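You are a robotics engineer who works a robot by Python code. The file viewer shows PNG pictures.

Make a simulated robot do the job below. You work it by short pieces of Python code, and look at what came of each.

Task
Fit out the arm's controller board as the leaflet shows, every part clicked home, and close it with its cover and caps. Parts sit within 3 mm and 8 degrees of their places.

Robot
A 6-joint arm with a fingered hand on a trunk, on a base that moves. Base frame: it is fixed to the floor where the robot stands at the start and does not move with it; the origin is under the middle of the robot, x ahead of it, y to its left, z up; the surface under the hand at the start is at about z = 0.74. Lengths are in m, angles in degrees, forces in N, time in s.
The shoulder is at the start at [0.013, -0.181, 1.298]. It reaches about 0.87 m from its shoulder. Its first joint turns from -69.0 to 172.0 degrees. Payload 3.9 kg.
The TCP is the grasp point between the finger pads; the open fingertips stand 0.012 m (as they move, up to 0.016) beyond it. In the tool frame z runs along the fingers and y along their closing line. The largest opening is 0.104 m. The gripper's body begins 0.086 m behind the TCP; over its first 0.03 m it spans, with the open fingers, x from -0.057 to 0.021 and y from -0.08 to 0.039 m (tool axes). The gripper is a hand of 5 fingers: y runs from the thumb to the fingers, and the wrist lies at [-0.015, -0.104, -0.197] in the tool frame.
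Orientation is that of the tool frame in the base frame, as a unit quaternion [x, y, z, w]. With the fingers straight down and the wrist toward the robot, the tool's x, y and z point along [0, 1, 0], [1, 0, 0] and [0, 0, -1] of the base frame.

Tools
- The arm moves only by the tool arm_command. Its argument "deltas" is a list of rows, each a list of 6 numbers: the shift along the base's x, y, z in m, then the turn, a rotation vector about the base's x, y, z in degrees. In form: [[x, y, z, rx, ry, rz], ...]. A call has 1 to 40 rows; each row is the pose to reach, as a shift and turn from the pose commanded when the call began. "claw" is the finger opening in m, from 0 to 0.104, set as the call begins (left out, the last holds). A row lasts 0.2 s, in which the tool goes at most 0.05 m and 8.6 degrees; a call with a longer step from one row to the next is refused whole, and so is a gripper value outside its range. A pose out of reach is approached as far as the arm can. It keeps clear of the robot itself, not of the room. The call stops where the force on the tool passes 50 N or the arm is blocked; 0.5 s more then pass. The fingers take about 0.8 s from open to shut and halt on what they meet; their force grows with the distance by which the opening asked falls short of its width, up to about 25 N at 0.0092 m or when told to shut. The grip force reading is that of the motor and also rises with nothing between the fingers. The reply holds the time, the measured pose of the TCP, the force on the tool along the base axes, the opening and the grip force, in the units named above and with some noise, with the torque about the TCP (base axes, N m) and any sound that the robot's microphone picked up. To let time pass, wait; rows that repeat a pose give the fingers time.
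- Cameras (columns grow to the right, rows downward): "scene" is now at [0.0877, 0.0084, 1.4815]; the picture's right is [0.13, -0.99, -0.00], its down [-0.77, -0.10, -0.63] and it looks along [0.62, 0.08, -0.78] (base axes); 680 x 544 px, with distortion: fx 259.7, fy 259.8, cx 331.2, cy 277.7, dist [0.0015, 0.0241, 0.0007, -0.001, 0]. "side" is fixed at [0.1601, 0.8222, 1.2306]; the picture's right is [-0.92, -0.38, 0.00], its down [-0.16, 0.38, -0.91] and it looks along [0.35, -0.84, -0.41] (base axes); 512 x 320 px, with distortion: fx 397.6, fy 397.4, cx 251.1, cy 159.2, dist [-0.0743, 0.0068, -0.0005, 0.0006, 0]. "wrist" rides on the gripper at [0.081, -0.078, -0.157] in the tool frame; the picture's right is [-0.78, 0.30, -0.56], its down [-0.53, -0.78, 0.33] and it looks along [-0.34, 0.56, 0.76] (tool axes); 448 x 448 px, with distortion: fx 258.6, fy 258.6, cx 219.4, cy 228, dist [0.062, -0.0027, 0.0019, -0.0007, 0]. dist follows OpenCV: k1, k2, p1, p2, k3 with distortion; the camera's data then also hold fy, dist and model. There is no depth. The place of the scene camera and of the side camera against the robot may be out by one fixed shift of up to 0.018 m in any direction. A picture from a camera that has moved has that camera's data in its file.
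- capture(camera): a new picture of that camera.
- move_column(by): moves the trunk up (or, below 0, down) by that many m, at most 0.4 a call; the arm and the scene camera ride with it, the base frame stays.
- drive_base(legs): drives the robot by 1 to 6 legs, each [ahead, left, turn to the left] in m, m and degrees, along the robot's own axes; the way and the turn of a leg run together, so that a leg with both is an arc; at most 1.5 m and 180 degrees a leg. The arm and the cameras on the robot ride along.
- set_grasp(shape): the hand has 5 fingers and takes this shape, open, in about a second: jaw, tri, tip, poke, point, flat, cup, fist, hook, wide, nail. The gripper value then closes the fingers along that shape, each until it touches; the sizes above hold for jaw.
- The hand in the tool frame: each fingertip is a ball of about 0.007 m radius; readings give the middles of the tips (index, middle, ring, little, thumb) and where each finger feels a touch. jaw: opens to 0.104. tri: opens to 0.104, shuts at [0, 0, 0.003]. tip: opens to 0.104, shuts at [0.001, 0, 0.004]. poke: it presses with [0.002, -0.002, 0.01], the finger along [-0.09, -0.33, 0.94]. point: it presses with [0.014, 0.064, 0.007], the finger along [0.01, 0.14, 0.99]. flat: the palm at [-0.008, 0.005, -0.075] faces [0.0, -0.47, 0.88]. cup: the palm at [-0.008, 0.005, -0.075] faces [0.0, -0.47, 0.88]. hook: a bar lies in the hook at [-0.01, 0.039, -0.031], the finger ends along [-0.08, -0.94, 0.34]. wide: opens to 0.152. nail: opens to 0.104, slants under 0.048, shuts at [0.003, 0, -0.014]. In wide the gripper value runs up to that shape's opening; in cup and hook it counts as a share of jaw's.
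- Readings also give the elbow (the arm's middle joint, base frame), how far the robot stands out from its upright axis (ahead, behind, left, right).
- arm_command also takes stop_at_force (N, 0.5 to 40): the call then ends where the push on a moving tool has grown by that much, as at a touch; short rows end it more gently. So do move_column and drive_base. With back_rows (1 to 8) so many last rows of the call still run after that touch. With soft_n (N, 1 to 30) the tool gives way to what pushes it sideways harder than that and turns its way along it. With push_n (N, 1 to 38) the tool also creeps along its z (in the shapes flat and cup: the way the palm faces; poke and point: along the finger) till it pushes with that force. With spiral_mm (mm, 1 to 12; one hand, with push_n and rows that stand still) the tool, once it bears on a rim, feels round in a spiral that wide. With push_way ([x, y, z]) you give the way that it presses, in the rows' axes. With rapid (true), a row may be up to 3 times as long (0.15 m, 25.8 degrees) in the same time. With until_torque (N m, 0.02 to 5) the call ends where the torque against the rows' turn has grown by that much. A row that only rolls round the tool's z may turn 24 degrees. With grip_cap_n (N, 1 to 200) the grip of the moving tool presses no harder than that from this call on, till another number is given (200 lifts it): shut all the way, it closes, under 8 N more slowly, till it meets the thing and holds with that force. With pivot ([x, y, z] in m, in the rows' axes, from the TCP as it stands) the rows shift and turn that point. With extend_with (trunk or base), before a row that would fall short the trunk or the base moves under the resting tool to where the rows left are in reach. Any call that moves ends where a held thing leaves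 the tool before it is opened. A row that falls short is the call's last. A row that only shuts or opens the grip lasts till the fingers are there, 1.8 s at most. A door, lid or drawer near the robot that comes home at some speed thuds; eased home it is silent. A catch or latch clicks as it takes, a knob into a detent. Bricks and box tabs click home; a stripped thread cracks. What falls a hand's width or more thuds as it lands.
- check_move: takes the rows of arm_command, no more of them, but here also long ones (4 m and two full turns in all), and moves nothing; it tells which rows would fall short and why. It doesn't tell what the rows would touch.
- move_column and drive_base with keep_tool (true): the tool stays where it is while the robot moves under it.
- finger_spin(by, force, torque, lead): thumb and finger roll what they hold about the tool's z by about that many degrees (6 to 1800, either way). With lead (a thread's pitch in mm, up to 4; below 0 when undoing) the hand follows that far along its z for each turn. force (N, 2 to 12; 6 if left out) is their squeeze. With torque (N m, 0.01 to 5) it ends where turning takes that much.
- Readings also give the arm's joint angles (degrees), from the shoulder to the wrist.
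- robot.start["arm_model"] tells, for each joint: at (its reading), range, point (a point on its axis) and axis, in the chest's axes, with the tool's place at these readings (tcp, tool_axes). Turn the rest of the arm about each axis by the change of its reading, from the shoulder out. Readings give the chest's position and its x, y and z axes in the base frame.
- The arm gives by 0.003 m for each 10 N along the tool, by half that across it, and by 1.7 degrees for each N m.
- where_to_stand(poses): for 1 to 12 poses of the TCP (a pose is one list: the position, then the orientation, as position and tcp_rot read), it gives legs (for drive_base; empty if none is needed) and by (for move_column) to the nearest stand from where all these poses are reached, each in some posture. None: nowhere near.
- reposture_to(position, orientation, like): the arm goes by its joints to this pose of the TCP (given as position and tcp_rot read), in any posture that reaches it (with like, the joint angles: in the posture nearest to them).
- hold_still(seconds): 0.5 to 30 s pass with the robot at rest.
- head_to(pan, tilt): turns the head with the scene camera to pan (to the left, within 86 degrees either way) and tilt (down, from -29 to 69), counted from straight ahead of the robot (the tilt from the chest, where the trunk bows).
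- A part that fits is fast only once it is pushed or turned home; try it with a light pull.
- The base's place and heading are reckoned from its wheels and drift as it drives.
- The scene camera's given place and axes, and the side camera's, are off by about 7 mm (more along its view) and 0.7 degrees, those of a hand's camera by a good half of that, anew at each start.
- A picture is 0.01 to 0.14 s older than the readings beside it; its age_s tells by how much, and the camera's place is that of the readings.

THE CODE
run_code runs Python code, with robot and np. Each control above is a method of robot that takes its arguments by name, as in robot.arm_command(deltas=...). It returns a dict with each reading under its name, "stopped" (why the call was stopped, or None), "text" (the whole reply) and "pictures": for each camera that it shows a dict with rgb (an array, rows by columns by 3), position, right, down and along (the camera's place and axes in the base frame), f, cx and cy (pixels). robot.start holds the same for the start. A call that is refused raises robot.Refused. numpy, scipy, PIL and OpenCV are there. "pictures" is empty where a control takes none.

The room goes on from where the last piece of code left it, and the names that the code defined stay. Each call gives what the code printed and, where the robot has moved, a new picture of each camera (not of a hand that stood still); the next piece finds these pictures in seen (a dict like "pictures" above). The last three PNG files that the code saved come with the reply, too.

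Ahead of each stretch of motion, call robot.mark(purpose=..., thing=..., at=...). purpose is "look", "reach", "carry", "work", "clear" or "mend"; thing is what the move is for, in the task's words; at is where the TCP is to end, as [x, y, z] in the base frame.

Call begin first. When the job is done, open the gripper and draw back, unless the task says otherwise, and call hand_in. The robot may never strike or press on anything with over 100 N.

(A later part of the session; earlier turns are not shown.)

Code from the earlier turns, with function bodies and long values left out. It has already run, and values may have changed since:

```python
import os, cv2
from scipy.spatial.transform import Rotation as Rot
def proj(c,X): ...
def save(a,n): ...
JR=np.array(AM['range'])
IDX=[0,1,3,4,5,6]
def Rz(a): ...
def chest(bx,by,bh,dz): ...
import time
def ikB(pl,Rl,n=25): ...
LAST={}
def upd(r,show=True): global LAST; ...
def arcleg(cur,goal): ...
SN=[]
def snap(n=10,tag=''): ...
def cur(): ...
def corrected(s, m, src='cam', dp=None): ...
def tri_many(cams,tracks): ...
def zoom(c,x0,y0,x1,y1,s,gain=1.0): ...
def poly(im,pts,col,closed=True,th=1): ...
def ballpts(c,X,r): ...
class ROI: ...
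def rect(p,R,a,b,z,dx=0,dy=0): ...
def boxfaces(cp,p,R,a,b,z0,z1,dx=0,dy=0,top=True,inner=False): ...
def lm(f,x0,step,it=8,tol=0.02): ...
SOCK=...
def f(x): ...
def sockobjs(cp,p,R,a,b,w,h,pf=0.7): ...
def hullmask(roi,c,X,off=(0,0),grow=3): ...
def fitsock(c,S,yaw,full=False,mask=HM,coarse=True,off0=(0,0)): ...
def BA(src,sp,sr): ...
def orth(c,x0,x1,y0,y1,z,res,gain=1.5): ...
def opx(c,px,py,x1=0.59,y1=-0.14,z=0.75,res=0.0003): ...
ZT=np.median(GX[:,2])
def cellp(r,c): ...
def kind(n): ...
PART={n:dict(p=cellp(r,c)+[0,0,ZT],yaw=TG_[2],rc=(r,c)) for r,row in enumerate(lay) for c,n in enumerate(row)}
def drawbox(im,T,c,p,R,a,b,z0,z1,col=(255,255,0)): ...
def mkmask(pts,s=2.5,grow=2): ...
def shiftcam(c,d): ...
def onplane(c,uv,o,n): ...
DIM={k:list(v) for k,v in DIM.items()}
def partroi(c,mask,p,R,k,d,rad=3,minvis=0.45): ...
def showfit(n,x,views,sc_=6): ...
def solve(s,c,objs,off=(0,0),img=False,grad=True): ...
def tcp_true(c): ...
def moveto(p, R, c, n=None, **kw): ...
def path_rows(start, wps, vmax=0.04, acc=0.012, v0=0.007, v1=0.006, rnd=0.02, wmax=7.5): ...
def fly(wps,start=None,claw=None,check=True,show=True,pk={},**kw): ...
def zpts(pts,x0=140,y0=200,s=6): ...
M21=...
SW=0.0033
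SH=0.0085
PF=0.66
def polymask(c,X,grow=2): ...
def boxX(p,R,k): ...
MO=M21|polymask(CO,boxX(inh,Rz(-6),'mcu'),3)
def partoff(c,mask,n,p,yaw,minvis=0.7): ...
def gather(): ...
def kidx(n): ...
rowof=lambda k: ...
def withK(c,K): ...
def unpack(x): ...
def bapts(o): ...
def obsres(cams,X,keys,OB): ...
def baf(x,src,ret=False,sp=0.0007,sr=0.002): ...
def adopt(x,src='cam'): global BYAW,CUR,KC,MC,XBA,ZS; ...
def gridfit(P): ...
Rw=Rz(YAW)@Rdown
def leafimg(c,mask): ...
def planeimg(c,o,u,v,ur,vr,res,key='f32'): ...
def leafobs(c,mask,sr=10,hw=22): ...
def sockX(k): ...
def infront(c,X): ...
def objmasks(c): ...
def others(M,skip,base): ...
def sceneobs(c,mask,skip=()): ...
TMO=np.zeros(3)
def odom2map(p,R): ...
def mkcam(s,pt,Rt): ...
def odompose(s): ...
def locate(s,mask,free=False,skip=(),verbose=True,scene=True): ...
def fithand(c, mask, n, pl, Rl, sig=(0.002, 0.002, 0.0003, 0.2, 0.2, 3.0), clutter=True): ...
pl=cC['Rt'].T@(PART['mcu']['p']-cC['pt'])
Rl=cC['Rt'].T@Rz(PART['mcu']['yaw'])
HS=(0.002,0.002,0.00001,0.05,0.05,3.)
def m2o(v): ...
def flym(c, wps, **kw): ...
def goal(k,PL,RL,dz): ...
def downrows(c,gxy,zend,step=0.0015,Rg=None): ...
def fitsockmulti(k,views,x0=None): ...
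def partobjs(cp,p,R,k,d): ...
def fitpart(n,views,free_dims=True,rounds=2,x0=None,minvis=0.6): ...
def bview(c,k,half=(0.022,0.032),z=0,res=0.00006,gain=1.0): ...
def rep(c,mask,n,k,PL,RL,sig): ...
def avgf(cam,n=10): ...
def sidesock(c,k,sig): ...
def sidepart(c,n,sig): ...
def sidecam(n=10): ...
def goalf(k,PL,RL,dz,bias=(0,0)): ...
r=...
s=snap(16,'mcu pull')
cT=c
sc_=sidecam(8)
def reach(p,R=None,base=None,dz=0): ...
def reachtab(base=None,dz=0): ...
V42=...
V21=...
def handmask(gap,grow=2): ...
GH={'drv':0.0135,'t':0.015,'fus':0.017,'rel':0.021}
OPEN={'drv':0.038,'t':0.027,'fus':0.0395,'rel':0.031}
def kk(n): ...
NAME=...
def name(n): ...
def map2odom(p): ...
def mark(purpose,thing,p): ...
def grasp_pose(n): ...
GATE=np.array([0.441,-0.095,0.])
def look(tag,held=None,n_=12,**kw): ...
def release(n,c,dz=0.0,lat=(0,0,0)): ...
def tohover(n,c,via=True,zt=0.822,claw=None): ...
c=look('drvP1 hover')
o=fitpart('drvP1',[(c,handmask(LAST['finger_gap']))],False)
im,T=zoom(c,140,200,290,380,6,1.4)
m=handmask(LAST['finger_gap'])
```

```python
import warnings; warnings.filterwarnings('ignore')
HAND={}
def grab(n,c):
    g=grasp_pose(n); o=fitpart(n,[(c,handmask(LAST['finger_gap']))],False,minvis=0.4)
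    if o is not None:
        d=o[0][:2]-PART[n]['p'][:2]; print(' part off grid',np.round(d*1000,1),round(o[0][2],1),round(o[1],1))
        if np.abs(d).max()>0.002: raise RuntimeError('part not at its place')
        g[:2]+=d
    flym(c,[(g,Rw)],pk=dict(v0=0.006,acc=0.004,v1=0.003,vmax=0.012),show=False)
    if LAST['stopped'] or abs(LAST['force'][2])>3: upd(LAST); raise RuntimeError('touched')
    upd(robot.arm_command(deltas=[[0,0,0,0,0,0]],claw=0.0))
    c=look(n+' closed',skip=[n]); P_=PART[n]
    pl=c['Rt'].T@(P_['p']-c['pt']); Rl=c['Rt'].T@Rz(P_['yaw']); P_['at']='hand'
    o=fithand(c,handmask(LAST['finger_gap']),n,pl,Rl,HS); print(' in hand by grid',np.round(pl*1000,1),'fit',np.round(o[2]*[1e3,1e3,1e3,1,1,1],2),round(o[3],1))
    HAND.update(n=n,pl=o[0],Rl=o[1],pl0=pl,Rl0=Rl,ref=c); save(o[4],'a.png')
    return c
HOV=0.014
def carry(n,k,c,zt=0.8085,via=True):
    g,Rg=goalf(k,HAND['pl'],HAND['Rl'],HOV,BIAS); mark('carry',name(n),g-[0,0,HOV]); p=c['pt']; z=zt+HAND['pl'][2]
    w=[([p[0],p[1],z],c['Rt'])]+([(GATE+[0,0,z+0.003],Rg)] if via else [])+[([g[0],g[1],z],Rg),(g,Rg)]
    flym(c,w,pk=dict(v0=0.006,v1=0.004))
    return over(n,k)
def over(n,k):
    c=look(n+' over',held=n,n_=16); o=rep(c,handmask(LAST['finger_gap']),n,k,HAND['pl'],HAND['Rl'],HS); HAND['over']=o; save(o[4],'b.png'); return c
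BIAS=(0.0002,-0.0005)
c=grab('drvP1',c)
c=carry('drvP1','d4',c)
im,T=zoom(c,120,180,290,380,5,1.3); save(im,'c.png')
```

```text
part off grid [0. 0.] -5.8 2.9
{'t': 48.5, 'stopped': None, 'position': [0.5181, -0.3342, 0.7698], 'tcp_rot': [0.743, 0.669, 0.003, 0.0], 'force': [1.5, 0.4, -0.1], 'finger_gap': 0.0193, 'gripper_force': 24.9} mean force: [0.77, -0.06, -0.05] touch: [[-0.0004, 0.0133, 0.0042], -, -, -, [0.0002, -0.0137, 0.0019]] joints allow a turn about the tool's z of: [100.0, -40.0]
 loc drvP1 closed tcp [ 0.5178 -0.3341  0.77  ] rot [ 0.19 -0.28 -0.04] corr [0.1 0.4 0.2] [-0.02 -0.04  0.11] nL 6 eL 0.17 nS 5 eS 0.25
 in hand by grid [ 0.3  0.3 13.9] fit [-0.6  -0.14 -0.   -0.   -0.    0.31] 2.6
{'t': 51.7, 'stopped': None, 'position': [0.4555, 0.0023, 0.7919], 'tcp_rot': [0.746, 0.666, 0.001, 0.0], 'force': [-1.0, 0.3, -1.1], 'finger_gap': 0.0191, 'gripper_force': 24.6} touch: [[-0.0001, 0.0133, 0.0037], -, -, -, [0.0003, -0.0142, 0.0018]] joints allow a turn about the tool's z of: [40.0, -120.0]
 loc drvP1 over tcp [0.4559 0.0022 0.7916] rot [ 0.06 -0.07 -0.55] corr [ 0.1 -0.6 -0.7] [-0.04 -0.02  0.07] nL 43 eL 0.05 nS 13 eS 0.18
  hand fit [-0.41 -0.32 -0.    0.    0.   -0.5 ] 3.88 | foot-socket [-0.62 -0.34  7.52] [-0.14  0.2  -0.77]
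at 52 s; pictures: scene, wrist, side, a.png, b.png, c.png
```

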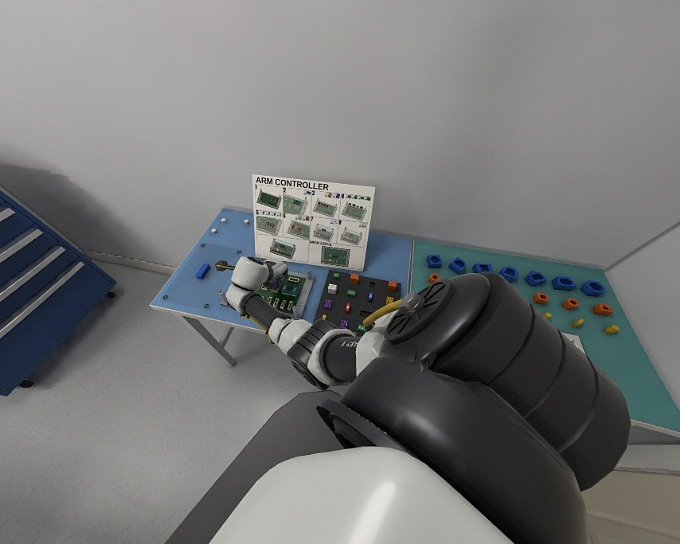

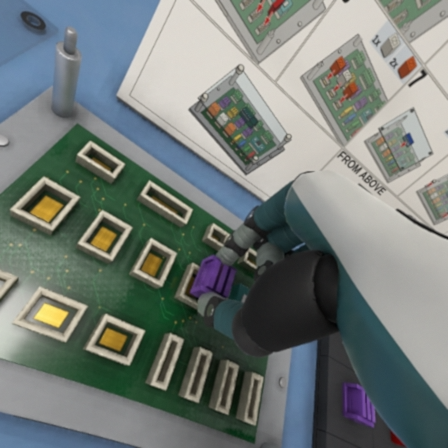

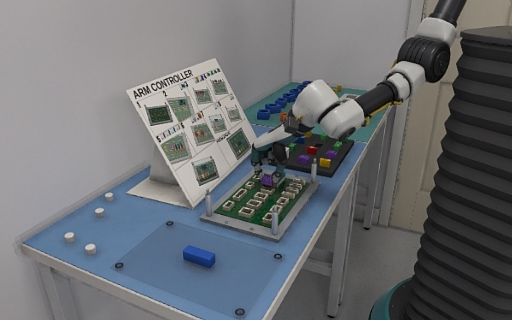

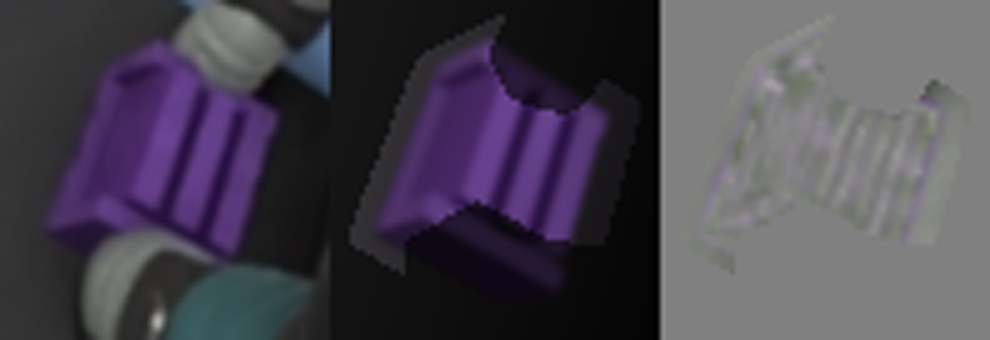

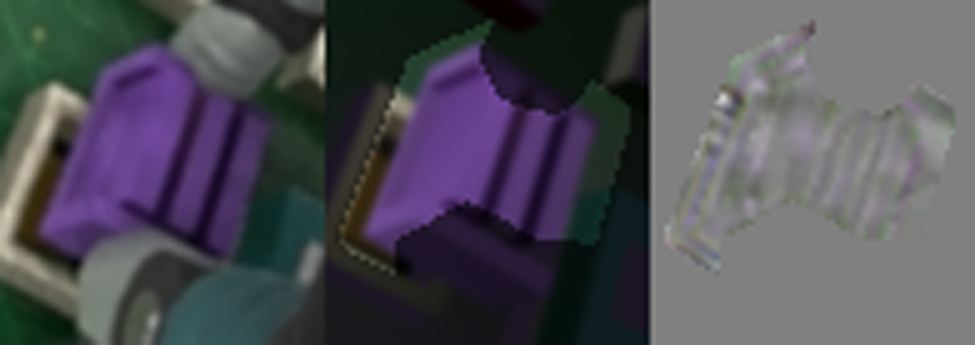

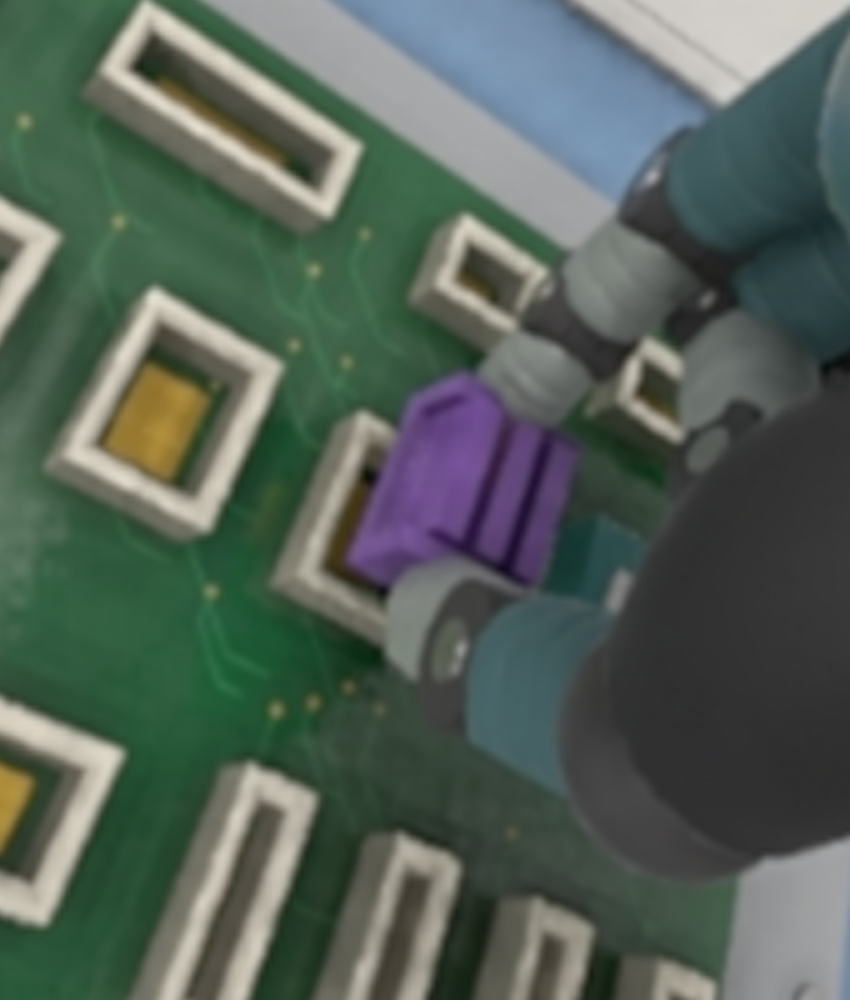

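```python
def lm(f,x0,step,it=10,tol=0.02,central=False):
    x=np.array(x0,float); step=np.array(step,float)*np.ones(len(x)); r=f(x); lam=1e-4; E=np.eye(len(x))
    for k in range(it):
        J=np.stack([((f(x+E[i]*step[i])-f(x-E[i]*step[i]))/2 if central else f(x+E[i]*step[i])-r) for i in range(len(x))],1); H=J.T@J; g=J.T@r
        for _ in range(6):
            d=-np.linalg.solve(H+lam*np.diag(np.diag(H))+1e-9*E,g); r2=f(x+d*step)
            if r2@r2<r@r: break
            lam=max(lam*8,0.01)
        else: break
        x=x+d*step; r=r2; lam/=8
        if np.abs(d).max()<tol*5: break
    return x,np.sqrt(np.mean(r**2))
def fithand(c,mask,n,pl,Rl,sig=(0.002,0.002,0.0003,0.2,0.2,3.),clutter=True,sidec=None):
    k=kind(n); p=c['pt']+c['Rt']@pl; R=c['Rt']@Rl; x=np.zeros(6); sig=np.array(sig); fr=np.where(sig>np.array([2e-5]*3+[0.06]*3))[0]
    piv=c['pt']+c['Rt']@[0,0,0.003]
    def pose(x):
        Q=Rot.from_rotvec(np.radians(x[3:])).as_matrix(); return piv+x[:3]+Q@(p-piv),Q@R
    def full(y): x=np.zeros(6); x[fr]=y; return x
    bg=[]
    if clutter:
        filled={P_['at'] for P_ in PART.values()}; uv0=proj(c,p)
        near=lambda X:np.linalg.norm(proj(c,X)-uv0)<62
        items=[(np.linalg.norm(S['p']-c['position']),sockobjs(c['position'],S['p'],Rz(BYAW),S['a'],S['b'],SW,SH,PF)[:(1 if kk_ in filled else 3)]) for kk_,S in SOCK.items() if near(S['p'])]
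        items+=[(np.linalg.norm(P_['p']-c['position'])-0.02,partobjs(c['position'],P_['p'],Rz(P_['yaw']),kind(m_),DIM[kind(m_)])) for m_,P_ in PART.items() if P_['at']!='hand' and m_!=n and near(P_['p']+[0,0,0.01])]
        for _,o in sorted(items,key=lambda t:-t[0]): bg+=o
    y=x[fr]
    for rd in range(2):
        r=partroi(c,mask,*pose(full(y)),k,DIM[k],3,0.1)
        f=lambda y:np.r_[r.solve(c,bg+partobjs(c['position'],*pose(full(y)),k,DIM[k])),y/sig[fr]*15]
        y,e=lm(f,y,np.array([1e-4,1e-4,1e-4,0.4,0.4,0.4])[fr],central=True)
    x=full(y); P_,R_=pose(x); pr=r.solve(c,bg+partobjs(c['position'],P_,R_,k,DIM[k]),img=True); w=r.w[...,None]
    vis=cv2.resize(np.clip(np.hstack([r.im*1.2,pr*1.2*(0.4+0.6*w),128+3*(r.im-pr)*w]),0,255).astype(np.uint8),None,fx=5,fy=5,interpolation=cv2.INTER_CUBIC)
    return c['Rt'].T@(P_-c['pt']),c['Rt'].T@R_,x,e,vis
HT=(0.002,0.002,0.00001,4,4,4.)
m=handmask(0.0192); t=time.time()
o=fithand(HAND['ref'],m,'drvP1',HAND['pl0'],HAND['Rl0'],HT); print(o[2],o[3],time.time()-t)
o=rep(c,m,'drvP1','d4',HAND['pl0'],HAND['Rl0'],HT); print(time.time()-t); save(o[4],'b.png')
o2=rep(c,m,'drvP1','d4',HAND['pl0'],HAND['Rl0'],(0.002,0.002,0.002,4,4,4.))
sc_=sidecam(8); im,T=zoom(sc_,248,160,290,196,24,1.3); Pw=c['pt']+c['Rt']@o[0]; Rr=c['Rt']@o[1]; im0=im.copy()
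drawbox(im,T,sc_,Pw,Rr,0.027,0.022,0.0015,0.0155); drawbox(im,T,sc_,Pw,Rr,0.021,0.016,-0.006,0.0015,(255,0,0)); save(im,'c.png'); save(im0,'a.png')
```

```text
[-0.0006 -0.0002  0.     -0.069  -0.3475  0.415 ] 2.610204966510657 2.6813242435455322
  hand fit [-1.07 -0.41  0.    0.45  0.36 -0.36] 3.85 | foot-socket [-0.81 -0.17  7.52] [ 0.27  0.61 -0.94]
20.231159925460815
  hand fit [-0.66 -0.87 -0.8   0.49 -0.05 -0.15] 3.84 | foot-socket [-0.23 -0.57  6.72] [ 0.35  0.2  -0.73]
at 52 s; pictures: b.png, c.png, a.png
```

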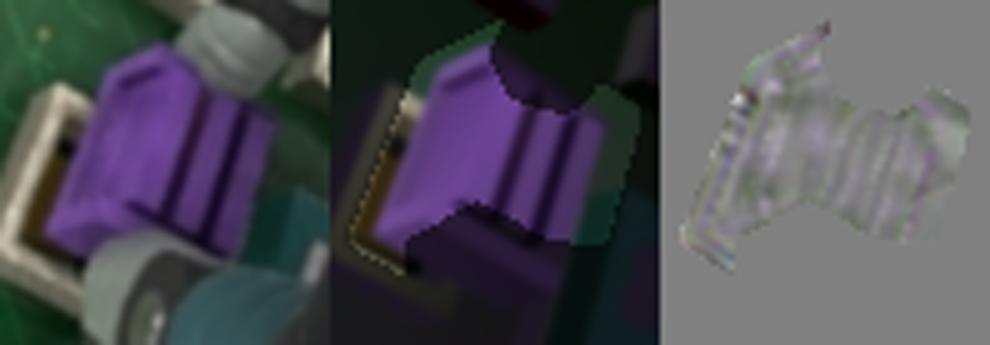

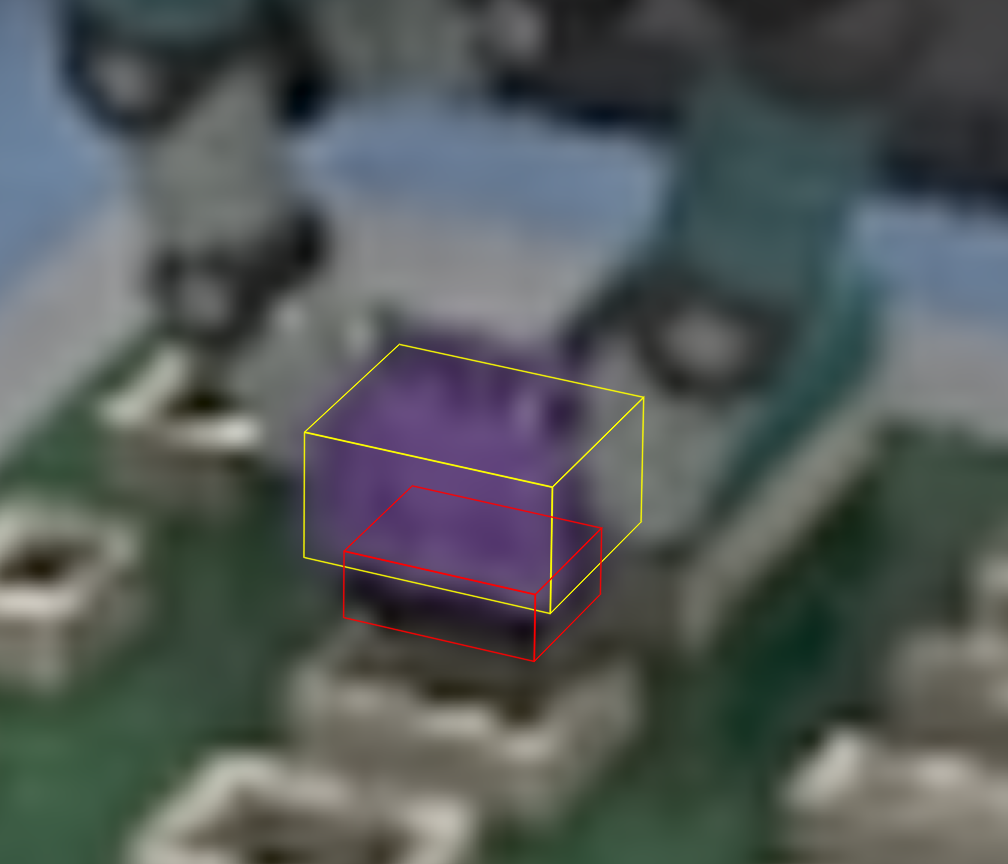

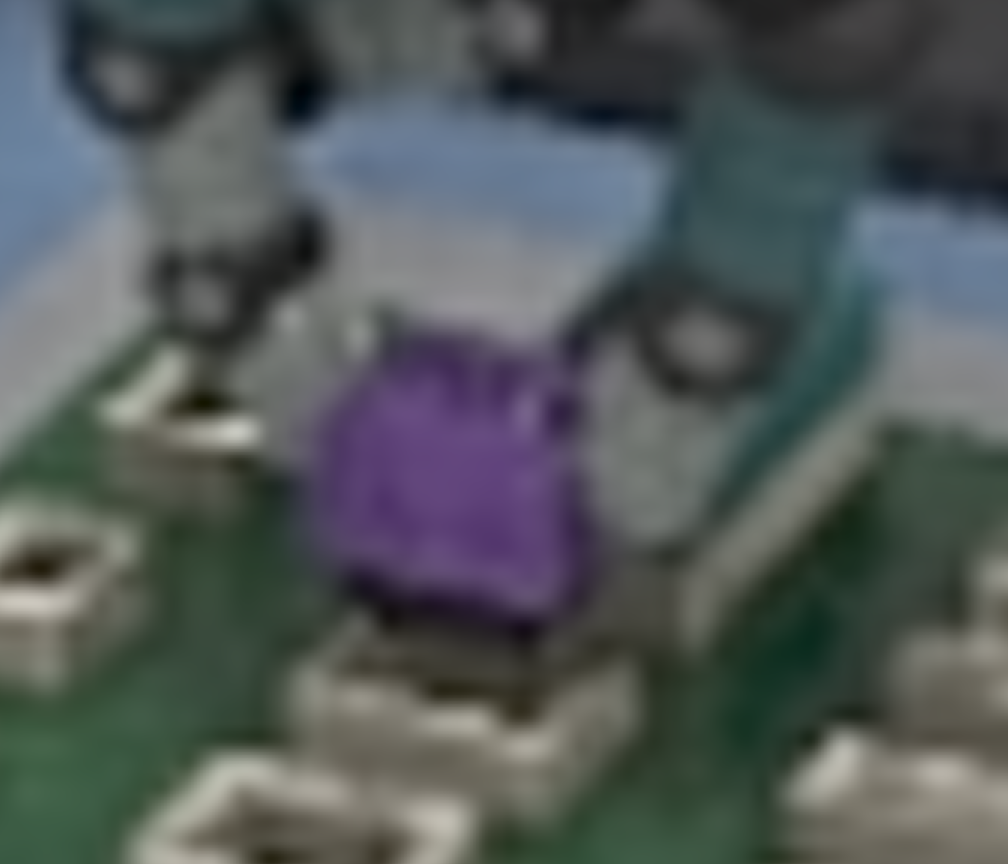

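```python
def radial(p):
    b=np.array(LAST['robot x, y, heading']); sh=np.r_[b[:2],0]+Rz(b[2])@[0.012,-0.18,0]; d=map2odom(p)-sh; d[2]=0; return d/np.linalg.norm(d)
def press(n,k,c,over=0.0095,fmax=26,useo=True):
    pl,Rl=HAND['over'][:2] if useo else (HAND['pl'],HAND['Rl'])
    g,Rg=goalf(k,pl,Rl,0.0,BIAS); mark('work',name(n),g)
    d=m2o(g-c['pt']); rv=m2o(np.degrees(Rot.from_matrix(Rg@c['Rt'].T).as_rotvec())); h=-d[2]; u=radial(g); HAND['u']=u
    if np.hypot(d[0],d[1])>0.004 or np.abs(rv).max()>5: raise RuntimeError('too far off %s %s'%(d,rv))
    zs=list(np.linspace(h-0.001,0.008,3))+list(np.arange(0.0065,-over-1e-6,-0.0016)); rows=[]
    for z in zs:
        lat=d[:2]-0.13*max(0,0.0046-z)*u[:2]; rows.append([float(lat[0]),float(lat[1]),float(z-h)]+list(map(float,rv)))
    HAND['comp']=0.13*(0.0046+over)*u
    r=upd(robot.arm_command(deltas=rows,stop_at_force=fmax)); HAND['snap']='heard' in r['text']
    c=look(n+' pressed',held=n,skip=[n]); print(' origin above seat by hand',round((c['pt']+c['Rt']@pl-SOCK[k]['p'])[2]*1000,1),np.round(Rz(-BYAW)@(c['pt']-g)*1000,1))
    return c
def seatcheck(n,k,c):
    # height of the part above its seat, assuming it stands centred and upright in the socket
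    kd=kind(n); m=others(objmasks(c),['P'+n,'S'+k],handmask(LAST['finger_gap'])); R=Rz(BYAW); S=SOCK[k]; z=0.0
    so=sockobjs(c['position'],S['p'],R,S['a'],S['b'],SW,SH,PF)[:1]
    for rd in range(2):
        r=partroi(c,m,S['p']+[0,0,z],R,kd,DIM[kd],4,0.15)
        if r is None: return None
        x,e=lm(lambda x:r.solve(c,so+partobjs(c['position'],S['p']+[0,0,x[0]],R,kd,DIM[kd])),[z],1.5e-4,central=True); z=x[0]
    return round(z*1000,2),round(e,1)
c=press('drvP1','d4',c); print(seatcheck('drvP1','d4',c))
im,T=zoom(c,120,180,290,380,5,1.3); save(im,'c.png')
```

```text
{'t': 54.8, 'stopped': None, 'position': [0.457, 0.0023, 0.7756], 'tcp_rot': [0.741, 0.672, 0.008, 0.001], 'force': [-2.2, -1.3, 13.1], 'finger_gap': 0.0195, 'gripper_force': 24.7} touch: [[-0.0003, 0.0124, 0.0038], -, -, -, [-0.0002, -0.0148, 0.0026]] joints allow a turn about the tool's z of: [30.0, -110.0] heard: snap
 loc drvP1 pressed tcp [0.4572 0.002  0.7759] rot [ 0.41 -0.8   0.26] corr [-0.  -0.2  0. ] [-0.04  0.01  0.05] nL 40 eL 0.07 nS 11 eS 0.19
 origin above seat by hand -2.2 [ 0.6  0.1 -2.2]
(np.float64(-0.19), np.float32(3.9))
at 55 s; pictures: scene, wrist, side, c.png
```

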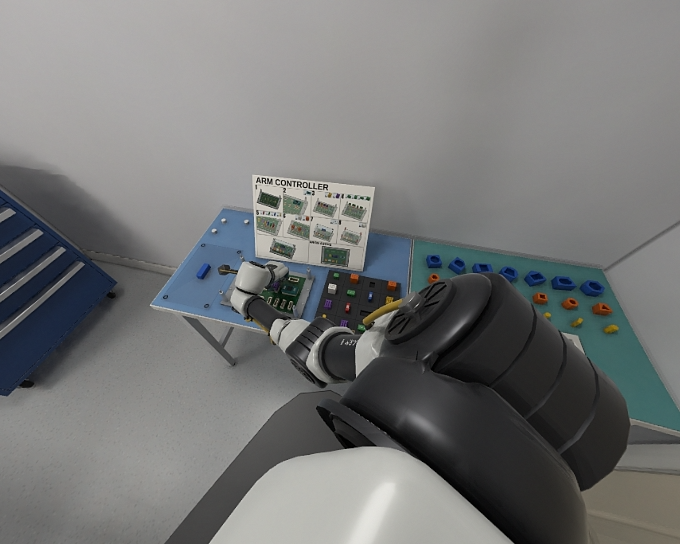

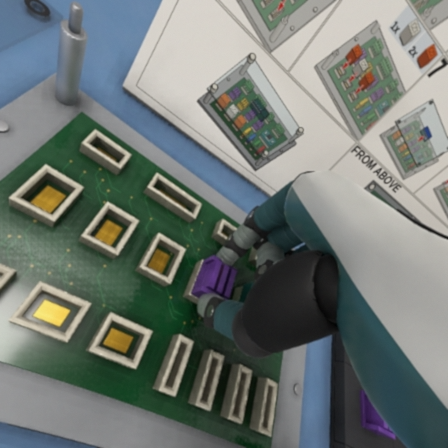

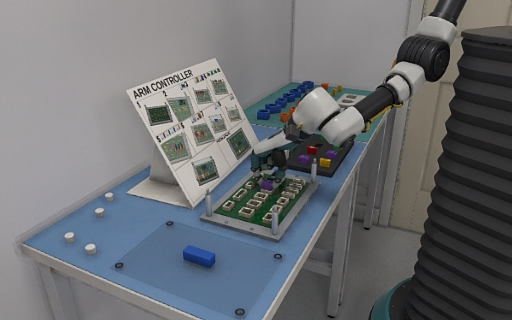

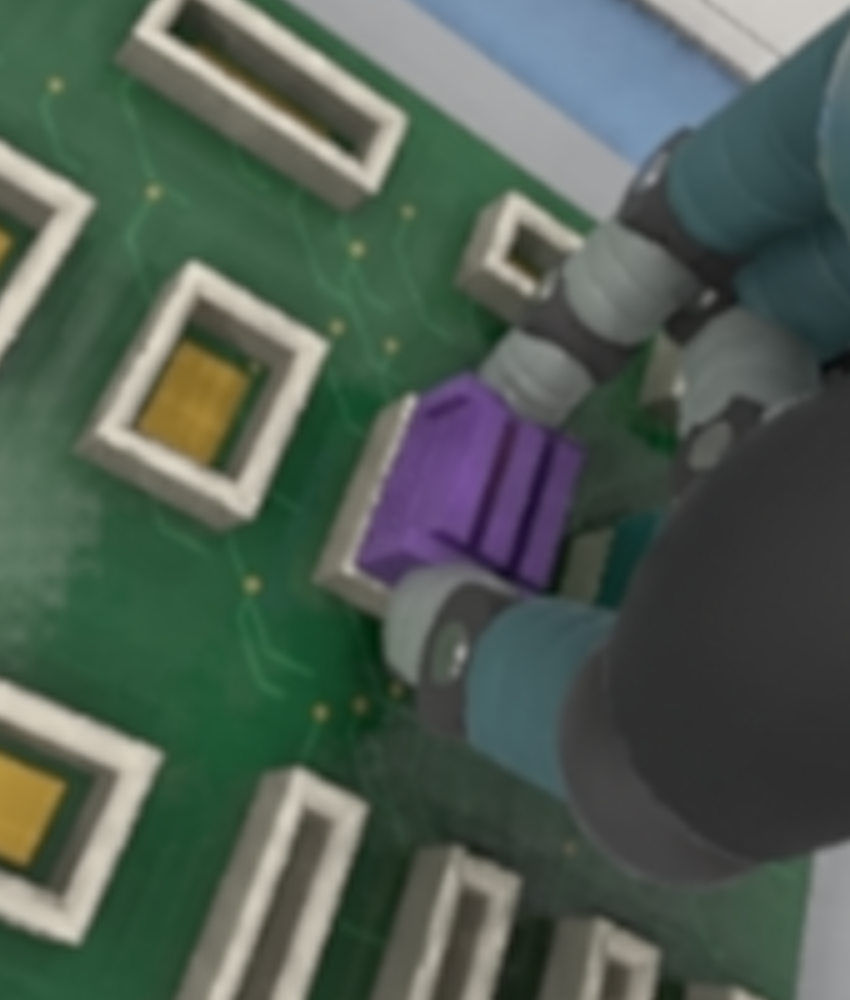

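```python
def seated(n,k): PART[n].update(at=k,p=SOCK[k]['p'].copy(),yaw=BYAW)
def fly(wps,start=None,claw=None,check=True,show=True,pk={},pre=0,**kw):
    rows=[[0.]*6]*pre+path_rows(cur() if start is None else start,wps,**pk)
    if check:
        c=robot.check_move(deltas=rows)['text']
        if not c.startswith('every'): print('CHECK:',c); raise RuntimeError('reach')
    if claw is not None: kw['claw']=float(claw)
    r=upd(robot.arm_command(deltas=rows,**kw),show)
    if r['stopped'] and 'stop_at_force' not in kw: upd(r); raise RuntimeError('stopped')
    return r
def letgo(n,c,zt=0.822):
    p=c['pt']; mark('clear',name(n),[p[0],p[1],zt]); return upd(robot.arm_command(deltas=[[0.]*6],claw=float(OPEN[kk(n)])),False)
def tohover(n,c,via=True,zt=0.822,claw=None):
    g=grasp_pose(n); mark('reach',name(n),g); p=c['pt']; w=[([p[0],p[1],zt],Rw)]
    if via: w.append((GATE+[0,0,zt+0.004],Rw))
    zh=ZT+DIM[kind(n)][2]+0.019
    w+=[([g[0],g[1],zt],Rw),([g[0],g[1],zh],Rw)] if zt-zh>0.006 else [([g[0],g[1],zh],Rw)]
    flym(c,w,claw=claw); c=look(n+' hover'); print(' to go',np.round((g-c['pt'])*1000,1)); return c
seated('drvP1','d4')
upd(robot.arm_command(deltas=[list(map(float,HAND['comp']*0.6+[0,0,0.005]))+[0,0,0],list(map(float,HAND['comp']+[0,0,0.008]))+[0,0,0]]))
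letgo('drvP1',c); print(LAST['finger_gap'],LAST['position'])
c=tohover('drvY',c)
Bp=[(SOCK[k]['p'],z) for k in ('t3','t5','d1','r1') for z in (0.772,0.83)]+[(PART[n]['p'],z) for n in ('t5','relO1','drvP3') for z in (0.77,0.825)]
res=[]
for dx in (-0.01,0,0.01,0.02,0.03):
    for dy in (0.06,0.07,0.08,0.09,0.10,0.11):
        b=np.array([-0.114+dx,-0.2616+dy,58.2]); v=[reach([p[0],p[1],z],base=b) for p,z in Bp]
        res.append((min(min(a[2]/5,a[3]/10,(a[4]-0.02)/0.015)-a[1] for a in v),dx,dy))
print(np.round(sorted(res)[::-1][:8],3))
```

```text
{'t': 55.3, 'stopped': None, 'position': [0.457, 0.0029, 0.7767], 'tcp_rot': [0.741, 0.671, 0.004, 0.0], 'force': [-3.3, -0.6, 3.3], 'finger_gap': 0.0196, 'gripper_force': 25.0} touch: [[-0.0008, 0.0123, 0.0039], -, -, -, [0.0005, -0.0155, 0.0017]] joints allow a turn about the tool's z of: [30.0, -110.0]
0.0394 [0.4564, 0.0007, 0.7773]
{'t': 62.1, 'stopped': None, 'position': [0.4518, -0.3944, 0.7949], 'tcp_rot': [0.742, 0.671, -0.007, -0.002], 'force': [-0.3, 0.8, 0.4], 'finger_gap': 0.0394, 'gripper_force': 0.1} joints allow a turn about the tool's z of: [120.0, -30.0]
 loc drvY hover tcp [ 0.4514 -0.3939  0.7951] rot [-0.16  0.58  0.21] corr [-0.5  0.1 -0.1] [ 0.11 -0.07  0.09] nL 1 eL 0.11 nS 5 eS 0.12
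 to go [  0.    0.3 -25.5]
[[1.184 0.03  0.08 ]
 [1.077 0.02  0.08 ]
 [1.001 0.03  0.07 ]
 [0.769 0.01  0.09 ]
 [0.753 0.02  0.09 ]
 [0.734 0.03  0.09 ]
 [0.289 0.01  0.1  ]
 [0.289 0.02  0.1  ]]
at 62 s; pictures: scene, wrist, side
```

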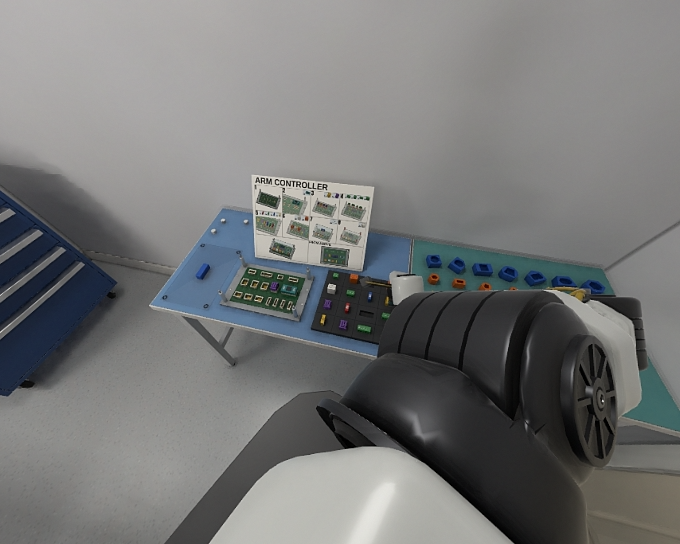

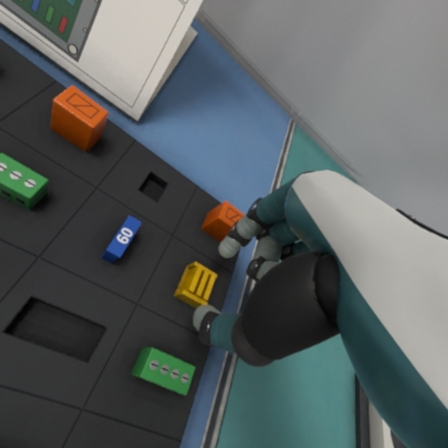

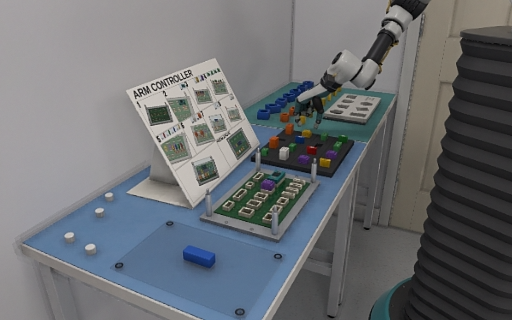

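```python
save(orth(c,0.37,0.55,-0.42,-0.28,ZT,0.0002,2.0),'b.png')
c=grab('drvY',c)
def basemove(goal):
    global TMO
    b=np.array(LAST['robot x, y, heading']); r=upd(robot.drive_base(legs=[arcleg(b,np.array(goal))])); print(' base',r['robot x, y, heading']); return r
def reanchor(tag,held=None):
    global TMO
    c=look(tag,held=held,free=True); po,Ro=odompose(SN[-1])
    a=np.degrees(Rot.from_matrix(c['Rt']@Ro.T).as_rotvec()[2]); t_=c['pt']-Rz(a)@po; TMO=np.array([t_[0],t_[1],a]); print(' TMO',TMO); return c
SA_=np.array([-0.114,-0.2616,58.2]); SB_=SA_+[0.025,0.08,0]
g,Rg=goalf('d2',HAND['pl'],HAND['Rl'],HOV,BIAS); mark('carry',name('drvY'),g-[0,0,HOV]); p=c['pt']; z=0.822
flym(c,[([p[0],p[1],z],c['Rt']),(GATE+[0,0,z+0.003],Rg),([g[0]-0.025,g[1]-0.08,z],Rg)],pk=dict(v0=0.006))
basemove(SB_)
c=reanchor('B anchor',held='drvY'); print(g-c['pt'])
```

```text
part off grid [0.1 0. ] -5.6 4.1
{'t': 64.7, 'stopped': None, 'position': [0.452, -0.3939, 0.77], 'tcp_rot': [0.741, 0.671, -0.001, 0.0], 'force': [0.4, 0.4, -0.7], 'finger_gap': 0.0192, 'gripper_force': 24.8} mean force: [0.25, -0.04, 0.03] touch: [[-0.0009, 0.0127, 0.0034], -, -, -, [-0.0005, -0.014, 0.0024]] joints allow a turn about the tool's z of: [130.0, -150.0]
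 loc drvY closed tcp [ 0.4515 -0.3939  0.7696] rot [-0.1  -0.03  0.2 ] corr [-0.1 -0.1 -0.2] [-0.   -0.06  0.05] nL 0 eL None nS 4 eS 0.13
 in hand by grid [ 0.4  0.1 13.5] fit [-0.33 -0.25  0.    0.    0.   -0.19] 4.0
{'t': 68.8, 'stopped': None, 'position': [0.4393, -0.003, 0.8206], 'tcp_rot': [0.741, 0.671, 0.0, 0.001], 'force': [0.2, -0.1, -0.3], 'finger_gap': 0.0192, 'gripper_force': 25.2} touch: [[-0.0002, 0.0125, 0.0039], -, -, -, [-0.0001, -0.0142, 0.0035]] joints allow a turn about the tool's z of: [60.0, -140.0]
{'t': 70.6, 'stopped': None, 'position': [0.4645, 0.078, 0.8201], 'tcp_rot': [0.741, 0.672, 0.0, 0.002], 'force': [-0.1, 0.3, -1.1], 'finger_gap': 0.0192, 'gripper_force': 24.7} touch: [[-0.0008, 0.0133, 0.0042], -, -, -, [-0.0001, -0.0146, 0.0036]]
 base [-0.0903, -0.1784, 58.0]
 loc B anchor tcp [0.4648 0.0772 0.8203] rot [-0.18 -0.21  0.25] corr [ 0.8 -1.8 -0.2] [-0.06 -0.02 -0.01] nL 36 eL 0.12 nS 11 eS 0.21
 TMO [ 0.0007 -0.0017 -0.0081]
[-0.001  -0.0003 -0.0285]
at 71 s; pictures: scene, wrist, side, b.png, a.png
```

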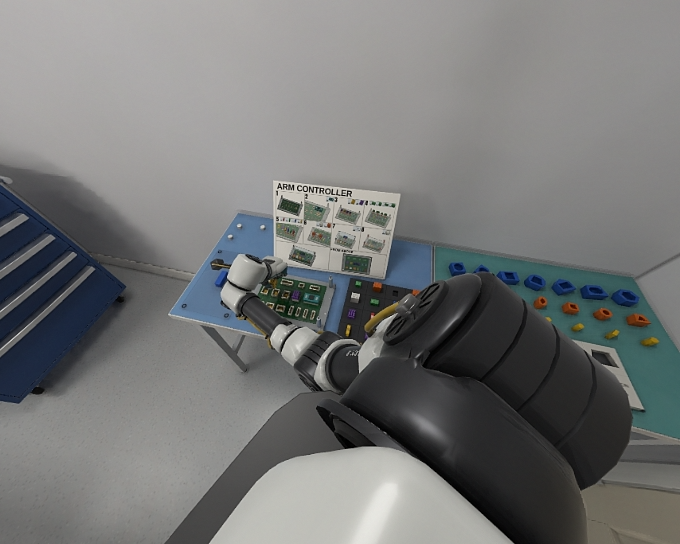

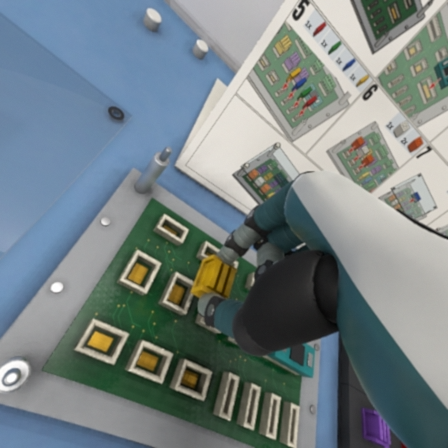

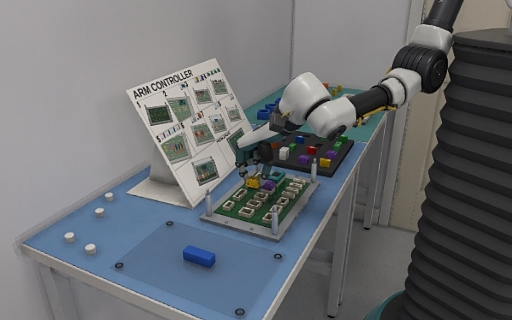

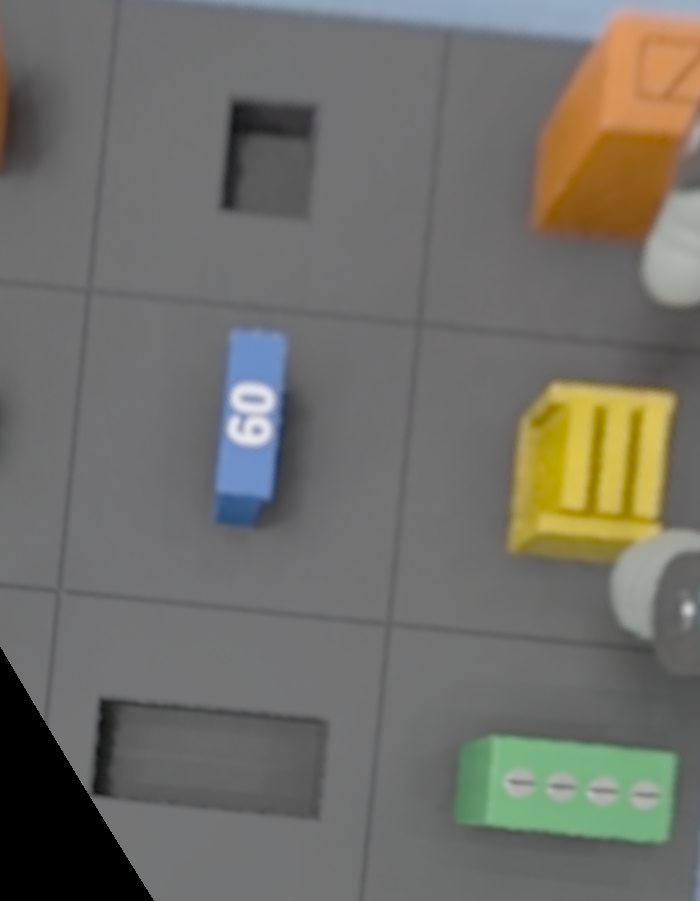

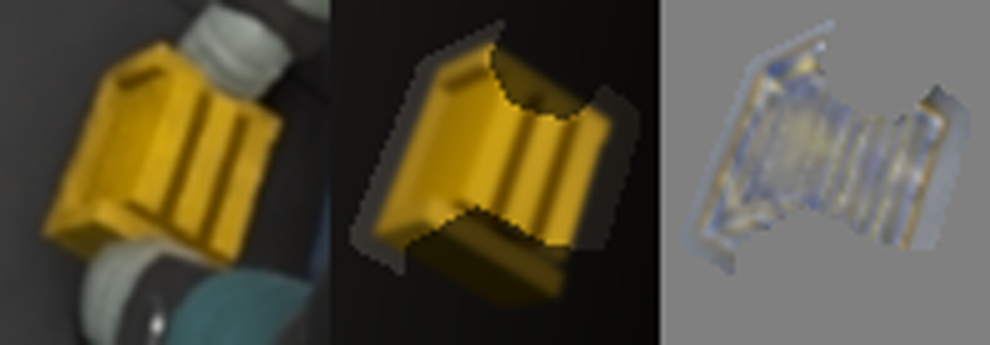

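```python
def press(n,k,c,over=0.0098,fmax=26,useo=True):
    pl,Rl=HAND['over'][:2] if useo else (HAND['pl'],HAND['Rl'])
    g,Rg=goalf(k,pl,Rl,0.0,BIAS); mark('work',name(n),g)
    d=m2o(g-c['pt']); rv=m2o(np.degrees(Rot.from_matrix(Rg@c['Rt'].T).as_rotvec())); h=-d[2]; u=radial(g)
    if np.hypot(d[0],d[1])>0.004 or np.abs(rv).max()>5 or HAND['over'][3]>8: raise RuntimeError('too far off %s %s'%(d,rv))
    zs=list(np.linspace(h-0.001,0.008,3))+list(np.linspace(0.0064,-over,11)); rows=[]
    for z in zs:
        lat=d[:2]-0.15*max(0,0.0046-z)*u[:2]; rows.append([float(lat[0]),float(lat[1]),float(z-h)]+list(map(float,rv)))
    rows.append(rows[-1])
    for z,f_ in ((-0.005,0.0014),(-0.0012,0.0009)):
        lat=d[:2]-f_*u[:2]; rows.append([float(lat[0]),float(lat[1]),float(z-h)]+list(map(float,rv)))
    r=upd(robot.arm_command(deltas=rows,stop_at_force=fmax)); HAND['snap']='heard' in r['text']
    c=look(n+' pressed',held=n,skip=[n]); HAND['seat']=seatcheck(n,k,c); print(' hand vs plan',np.round(Rz(-BYAW)@(c['pt']-g)*1000,1),'seat',HAND['seat'])
    im,T=zoom(c,120,180,290,380,4,1.3); save(im,'c.png')
    HAND['ok']=HAND['snap'] and not r['stopped'] and HAND['seat'] is not None and abs(HAND['seat'][0])<1.0
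    if HAND['ok']: seated(n,k)
    return c
flym(c,[(g,Rg)],pk=dict(v0=0.007,acc=0.005,v1=0.004,vmax=0.015))
c=over('drvY','d2')
c=press('drvY','d2',c); print(HAND['ok'])
```

```text
{'t': 71.8, 'stopped': None, 'position': [0.4638, 0.0779, 0.7929], 'tcp_rot': [0.741, 0.672, 0.0, 0.001], 'force': [-0.1, -0.3, 0.8], 'finger_gap': 0.0192, 'gripper_force': 25.4} touch: [[0.0003, 0.0131, 0.0038], -, -, -, [-0.0001, -0.0141, 0.003]] joints allow a turn about the tool's z of: [50.0, -130.0]
 loc drvY over tcp [0.4642 0.0766 0.7924] rot [-0.1  -0.21  0.23] corr [-0.3  0.4 -0.5] [-0.07 -0.07  0.03] nL 34 eL 0.12 nS 8 eS 0.31
  hand fit [ 0.   -0.54  0.    0.    0.    0.83] 4.87 | foot-socket [ 0.77 -1.33  8.61] [ 0.01 -0.18  0.59]
{'t': 75.6, 'stopped': None, 'position': [0.4634, 0.0785, 0.7765], 'tcp_rot': [0.743, 0.669, -0.001, -0.001], 'force': [4.6, 2.1, -1.8], 'finger_gap': 0.0196, 'gripper_force': 24.9} touch: [[0.0005, 0.0136, 0.0036], -, -, -, [0.0001, -0.0134, 0.0027]] joints allow a turn about the tool's z of: [40.0, -120.0] heard: snap
 loc drvY pressed tcp [0.4638 0.077  0.7765] rot [-0.08  0.14 -0.21] corr [-0.5  0.1 -0.6] [-0.1  -0.   -0.02] nL 26 eL 0.13 nS 7 eS 0.19
 hand vs plan [ 0.  -0.5 -1.3] seat (np.float64(-0.02), np.float32(4.6))
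True
at 76 s; pictures: scene, wrist, side, b.png, c.png
```

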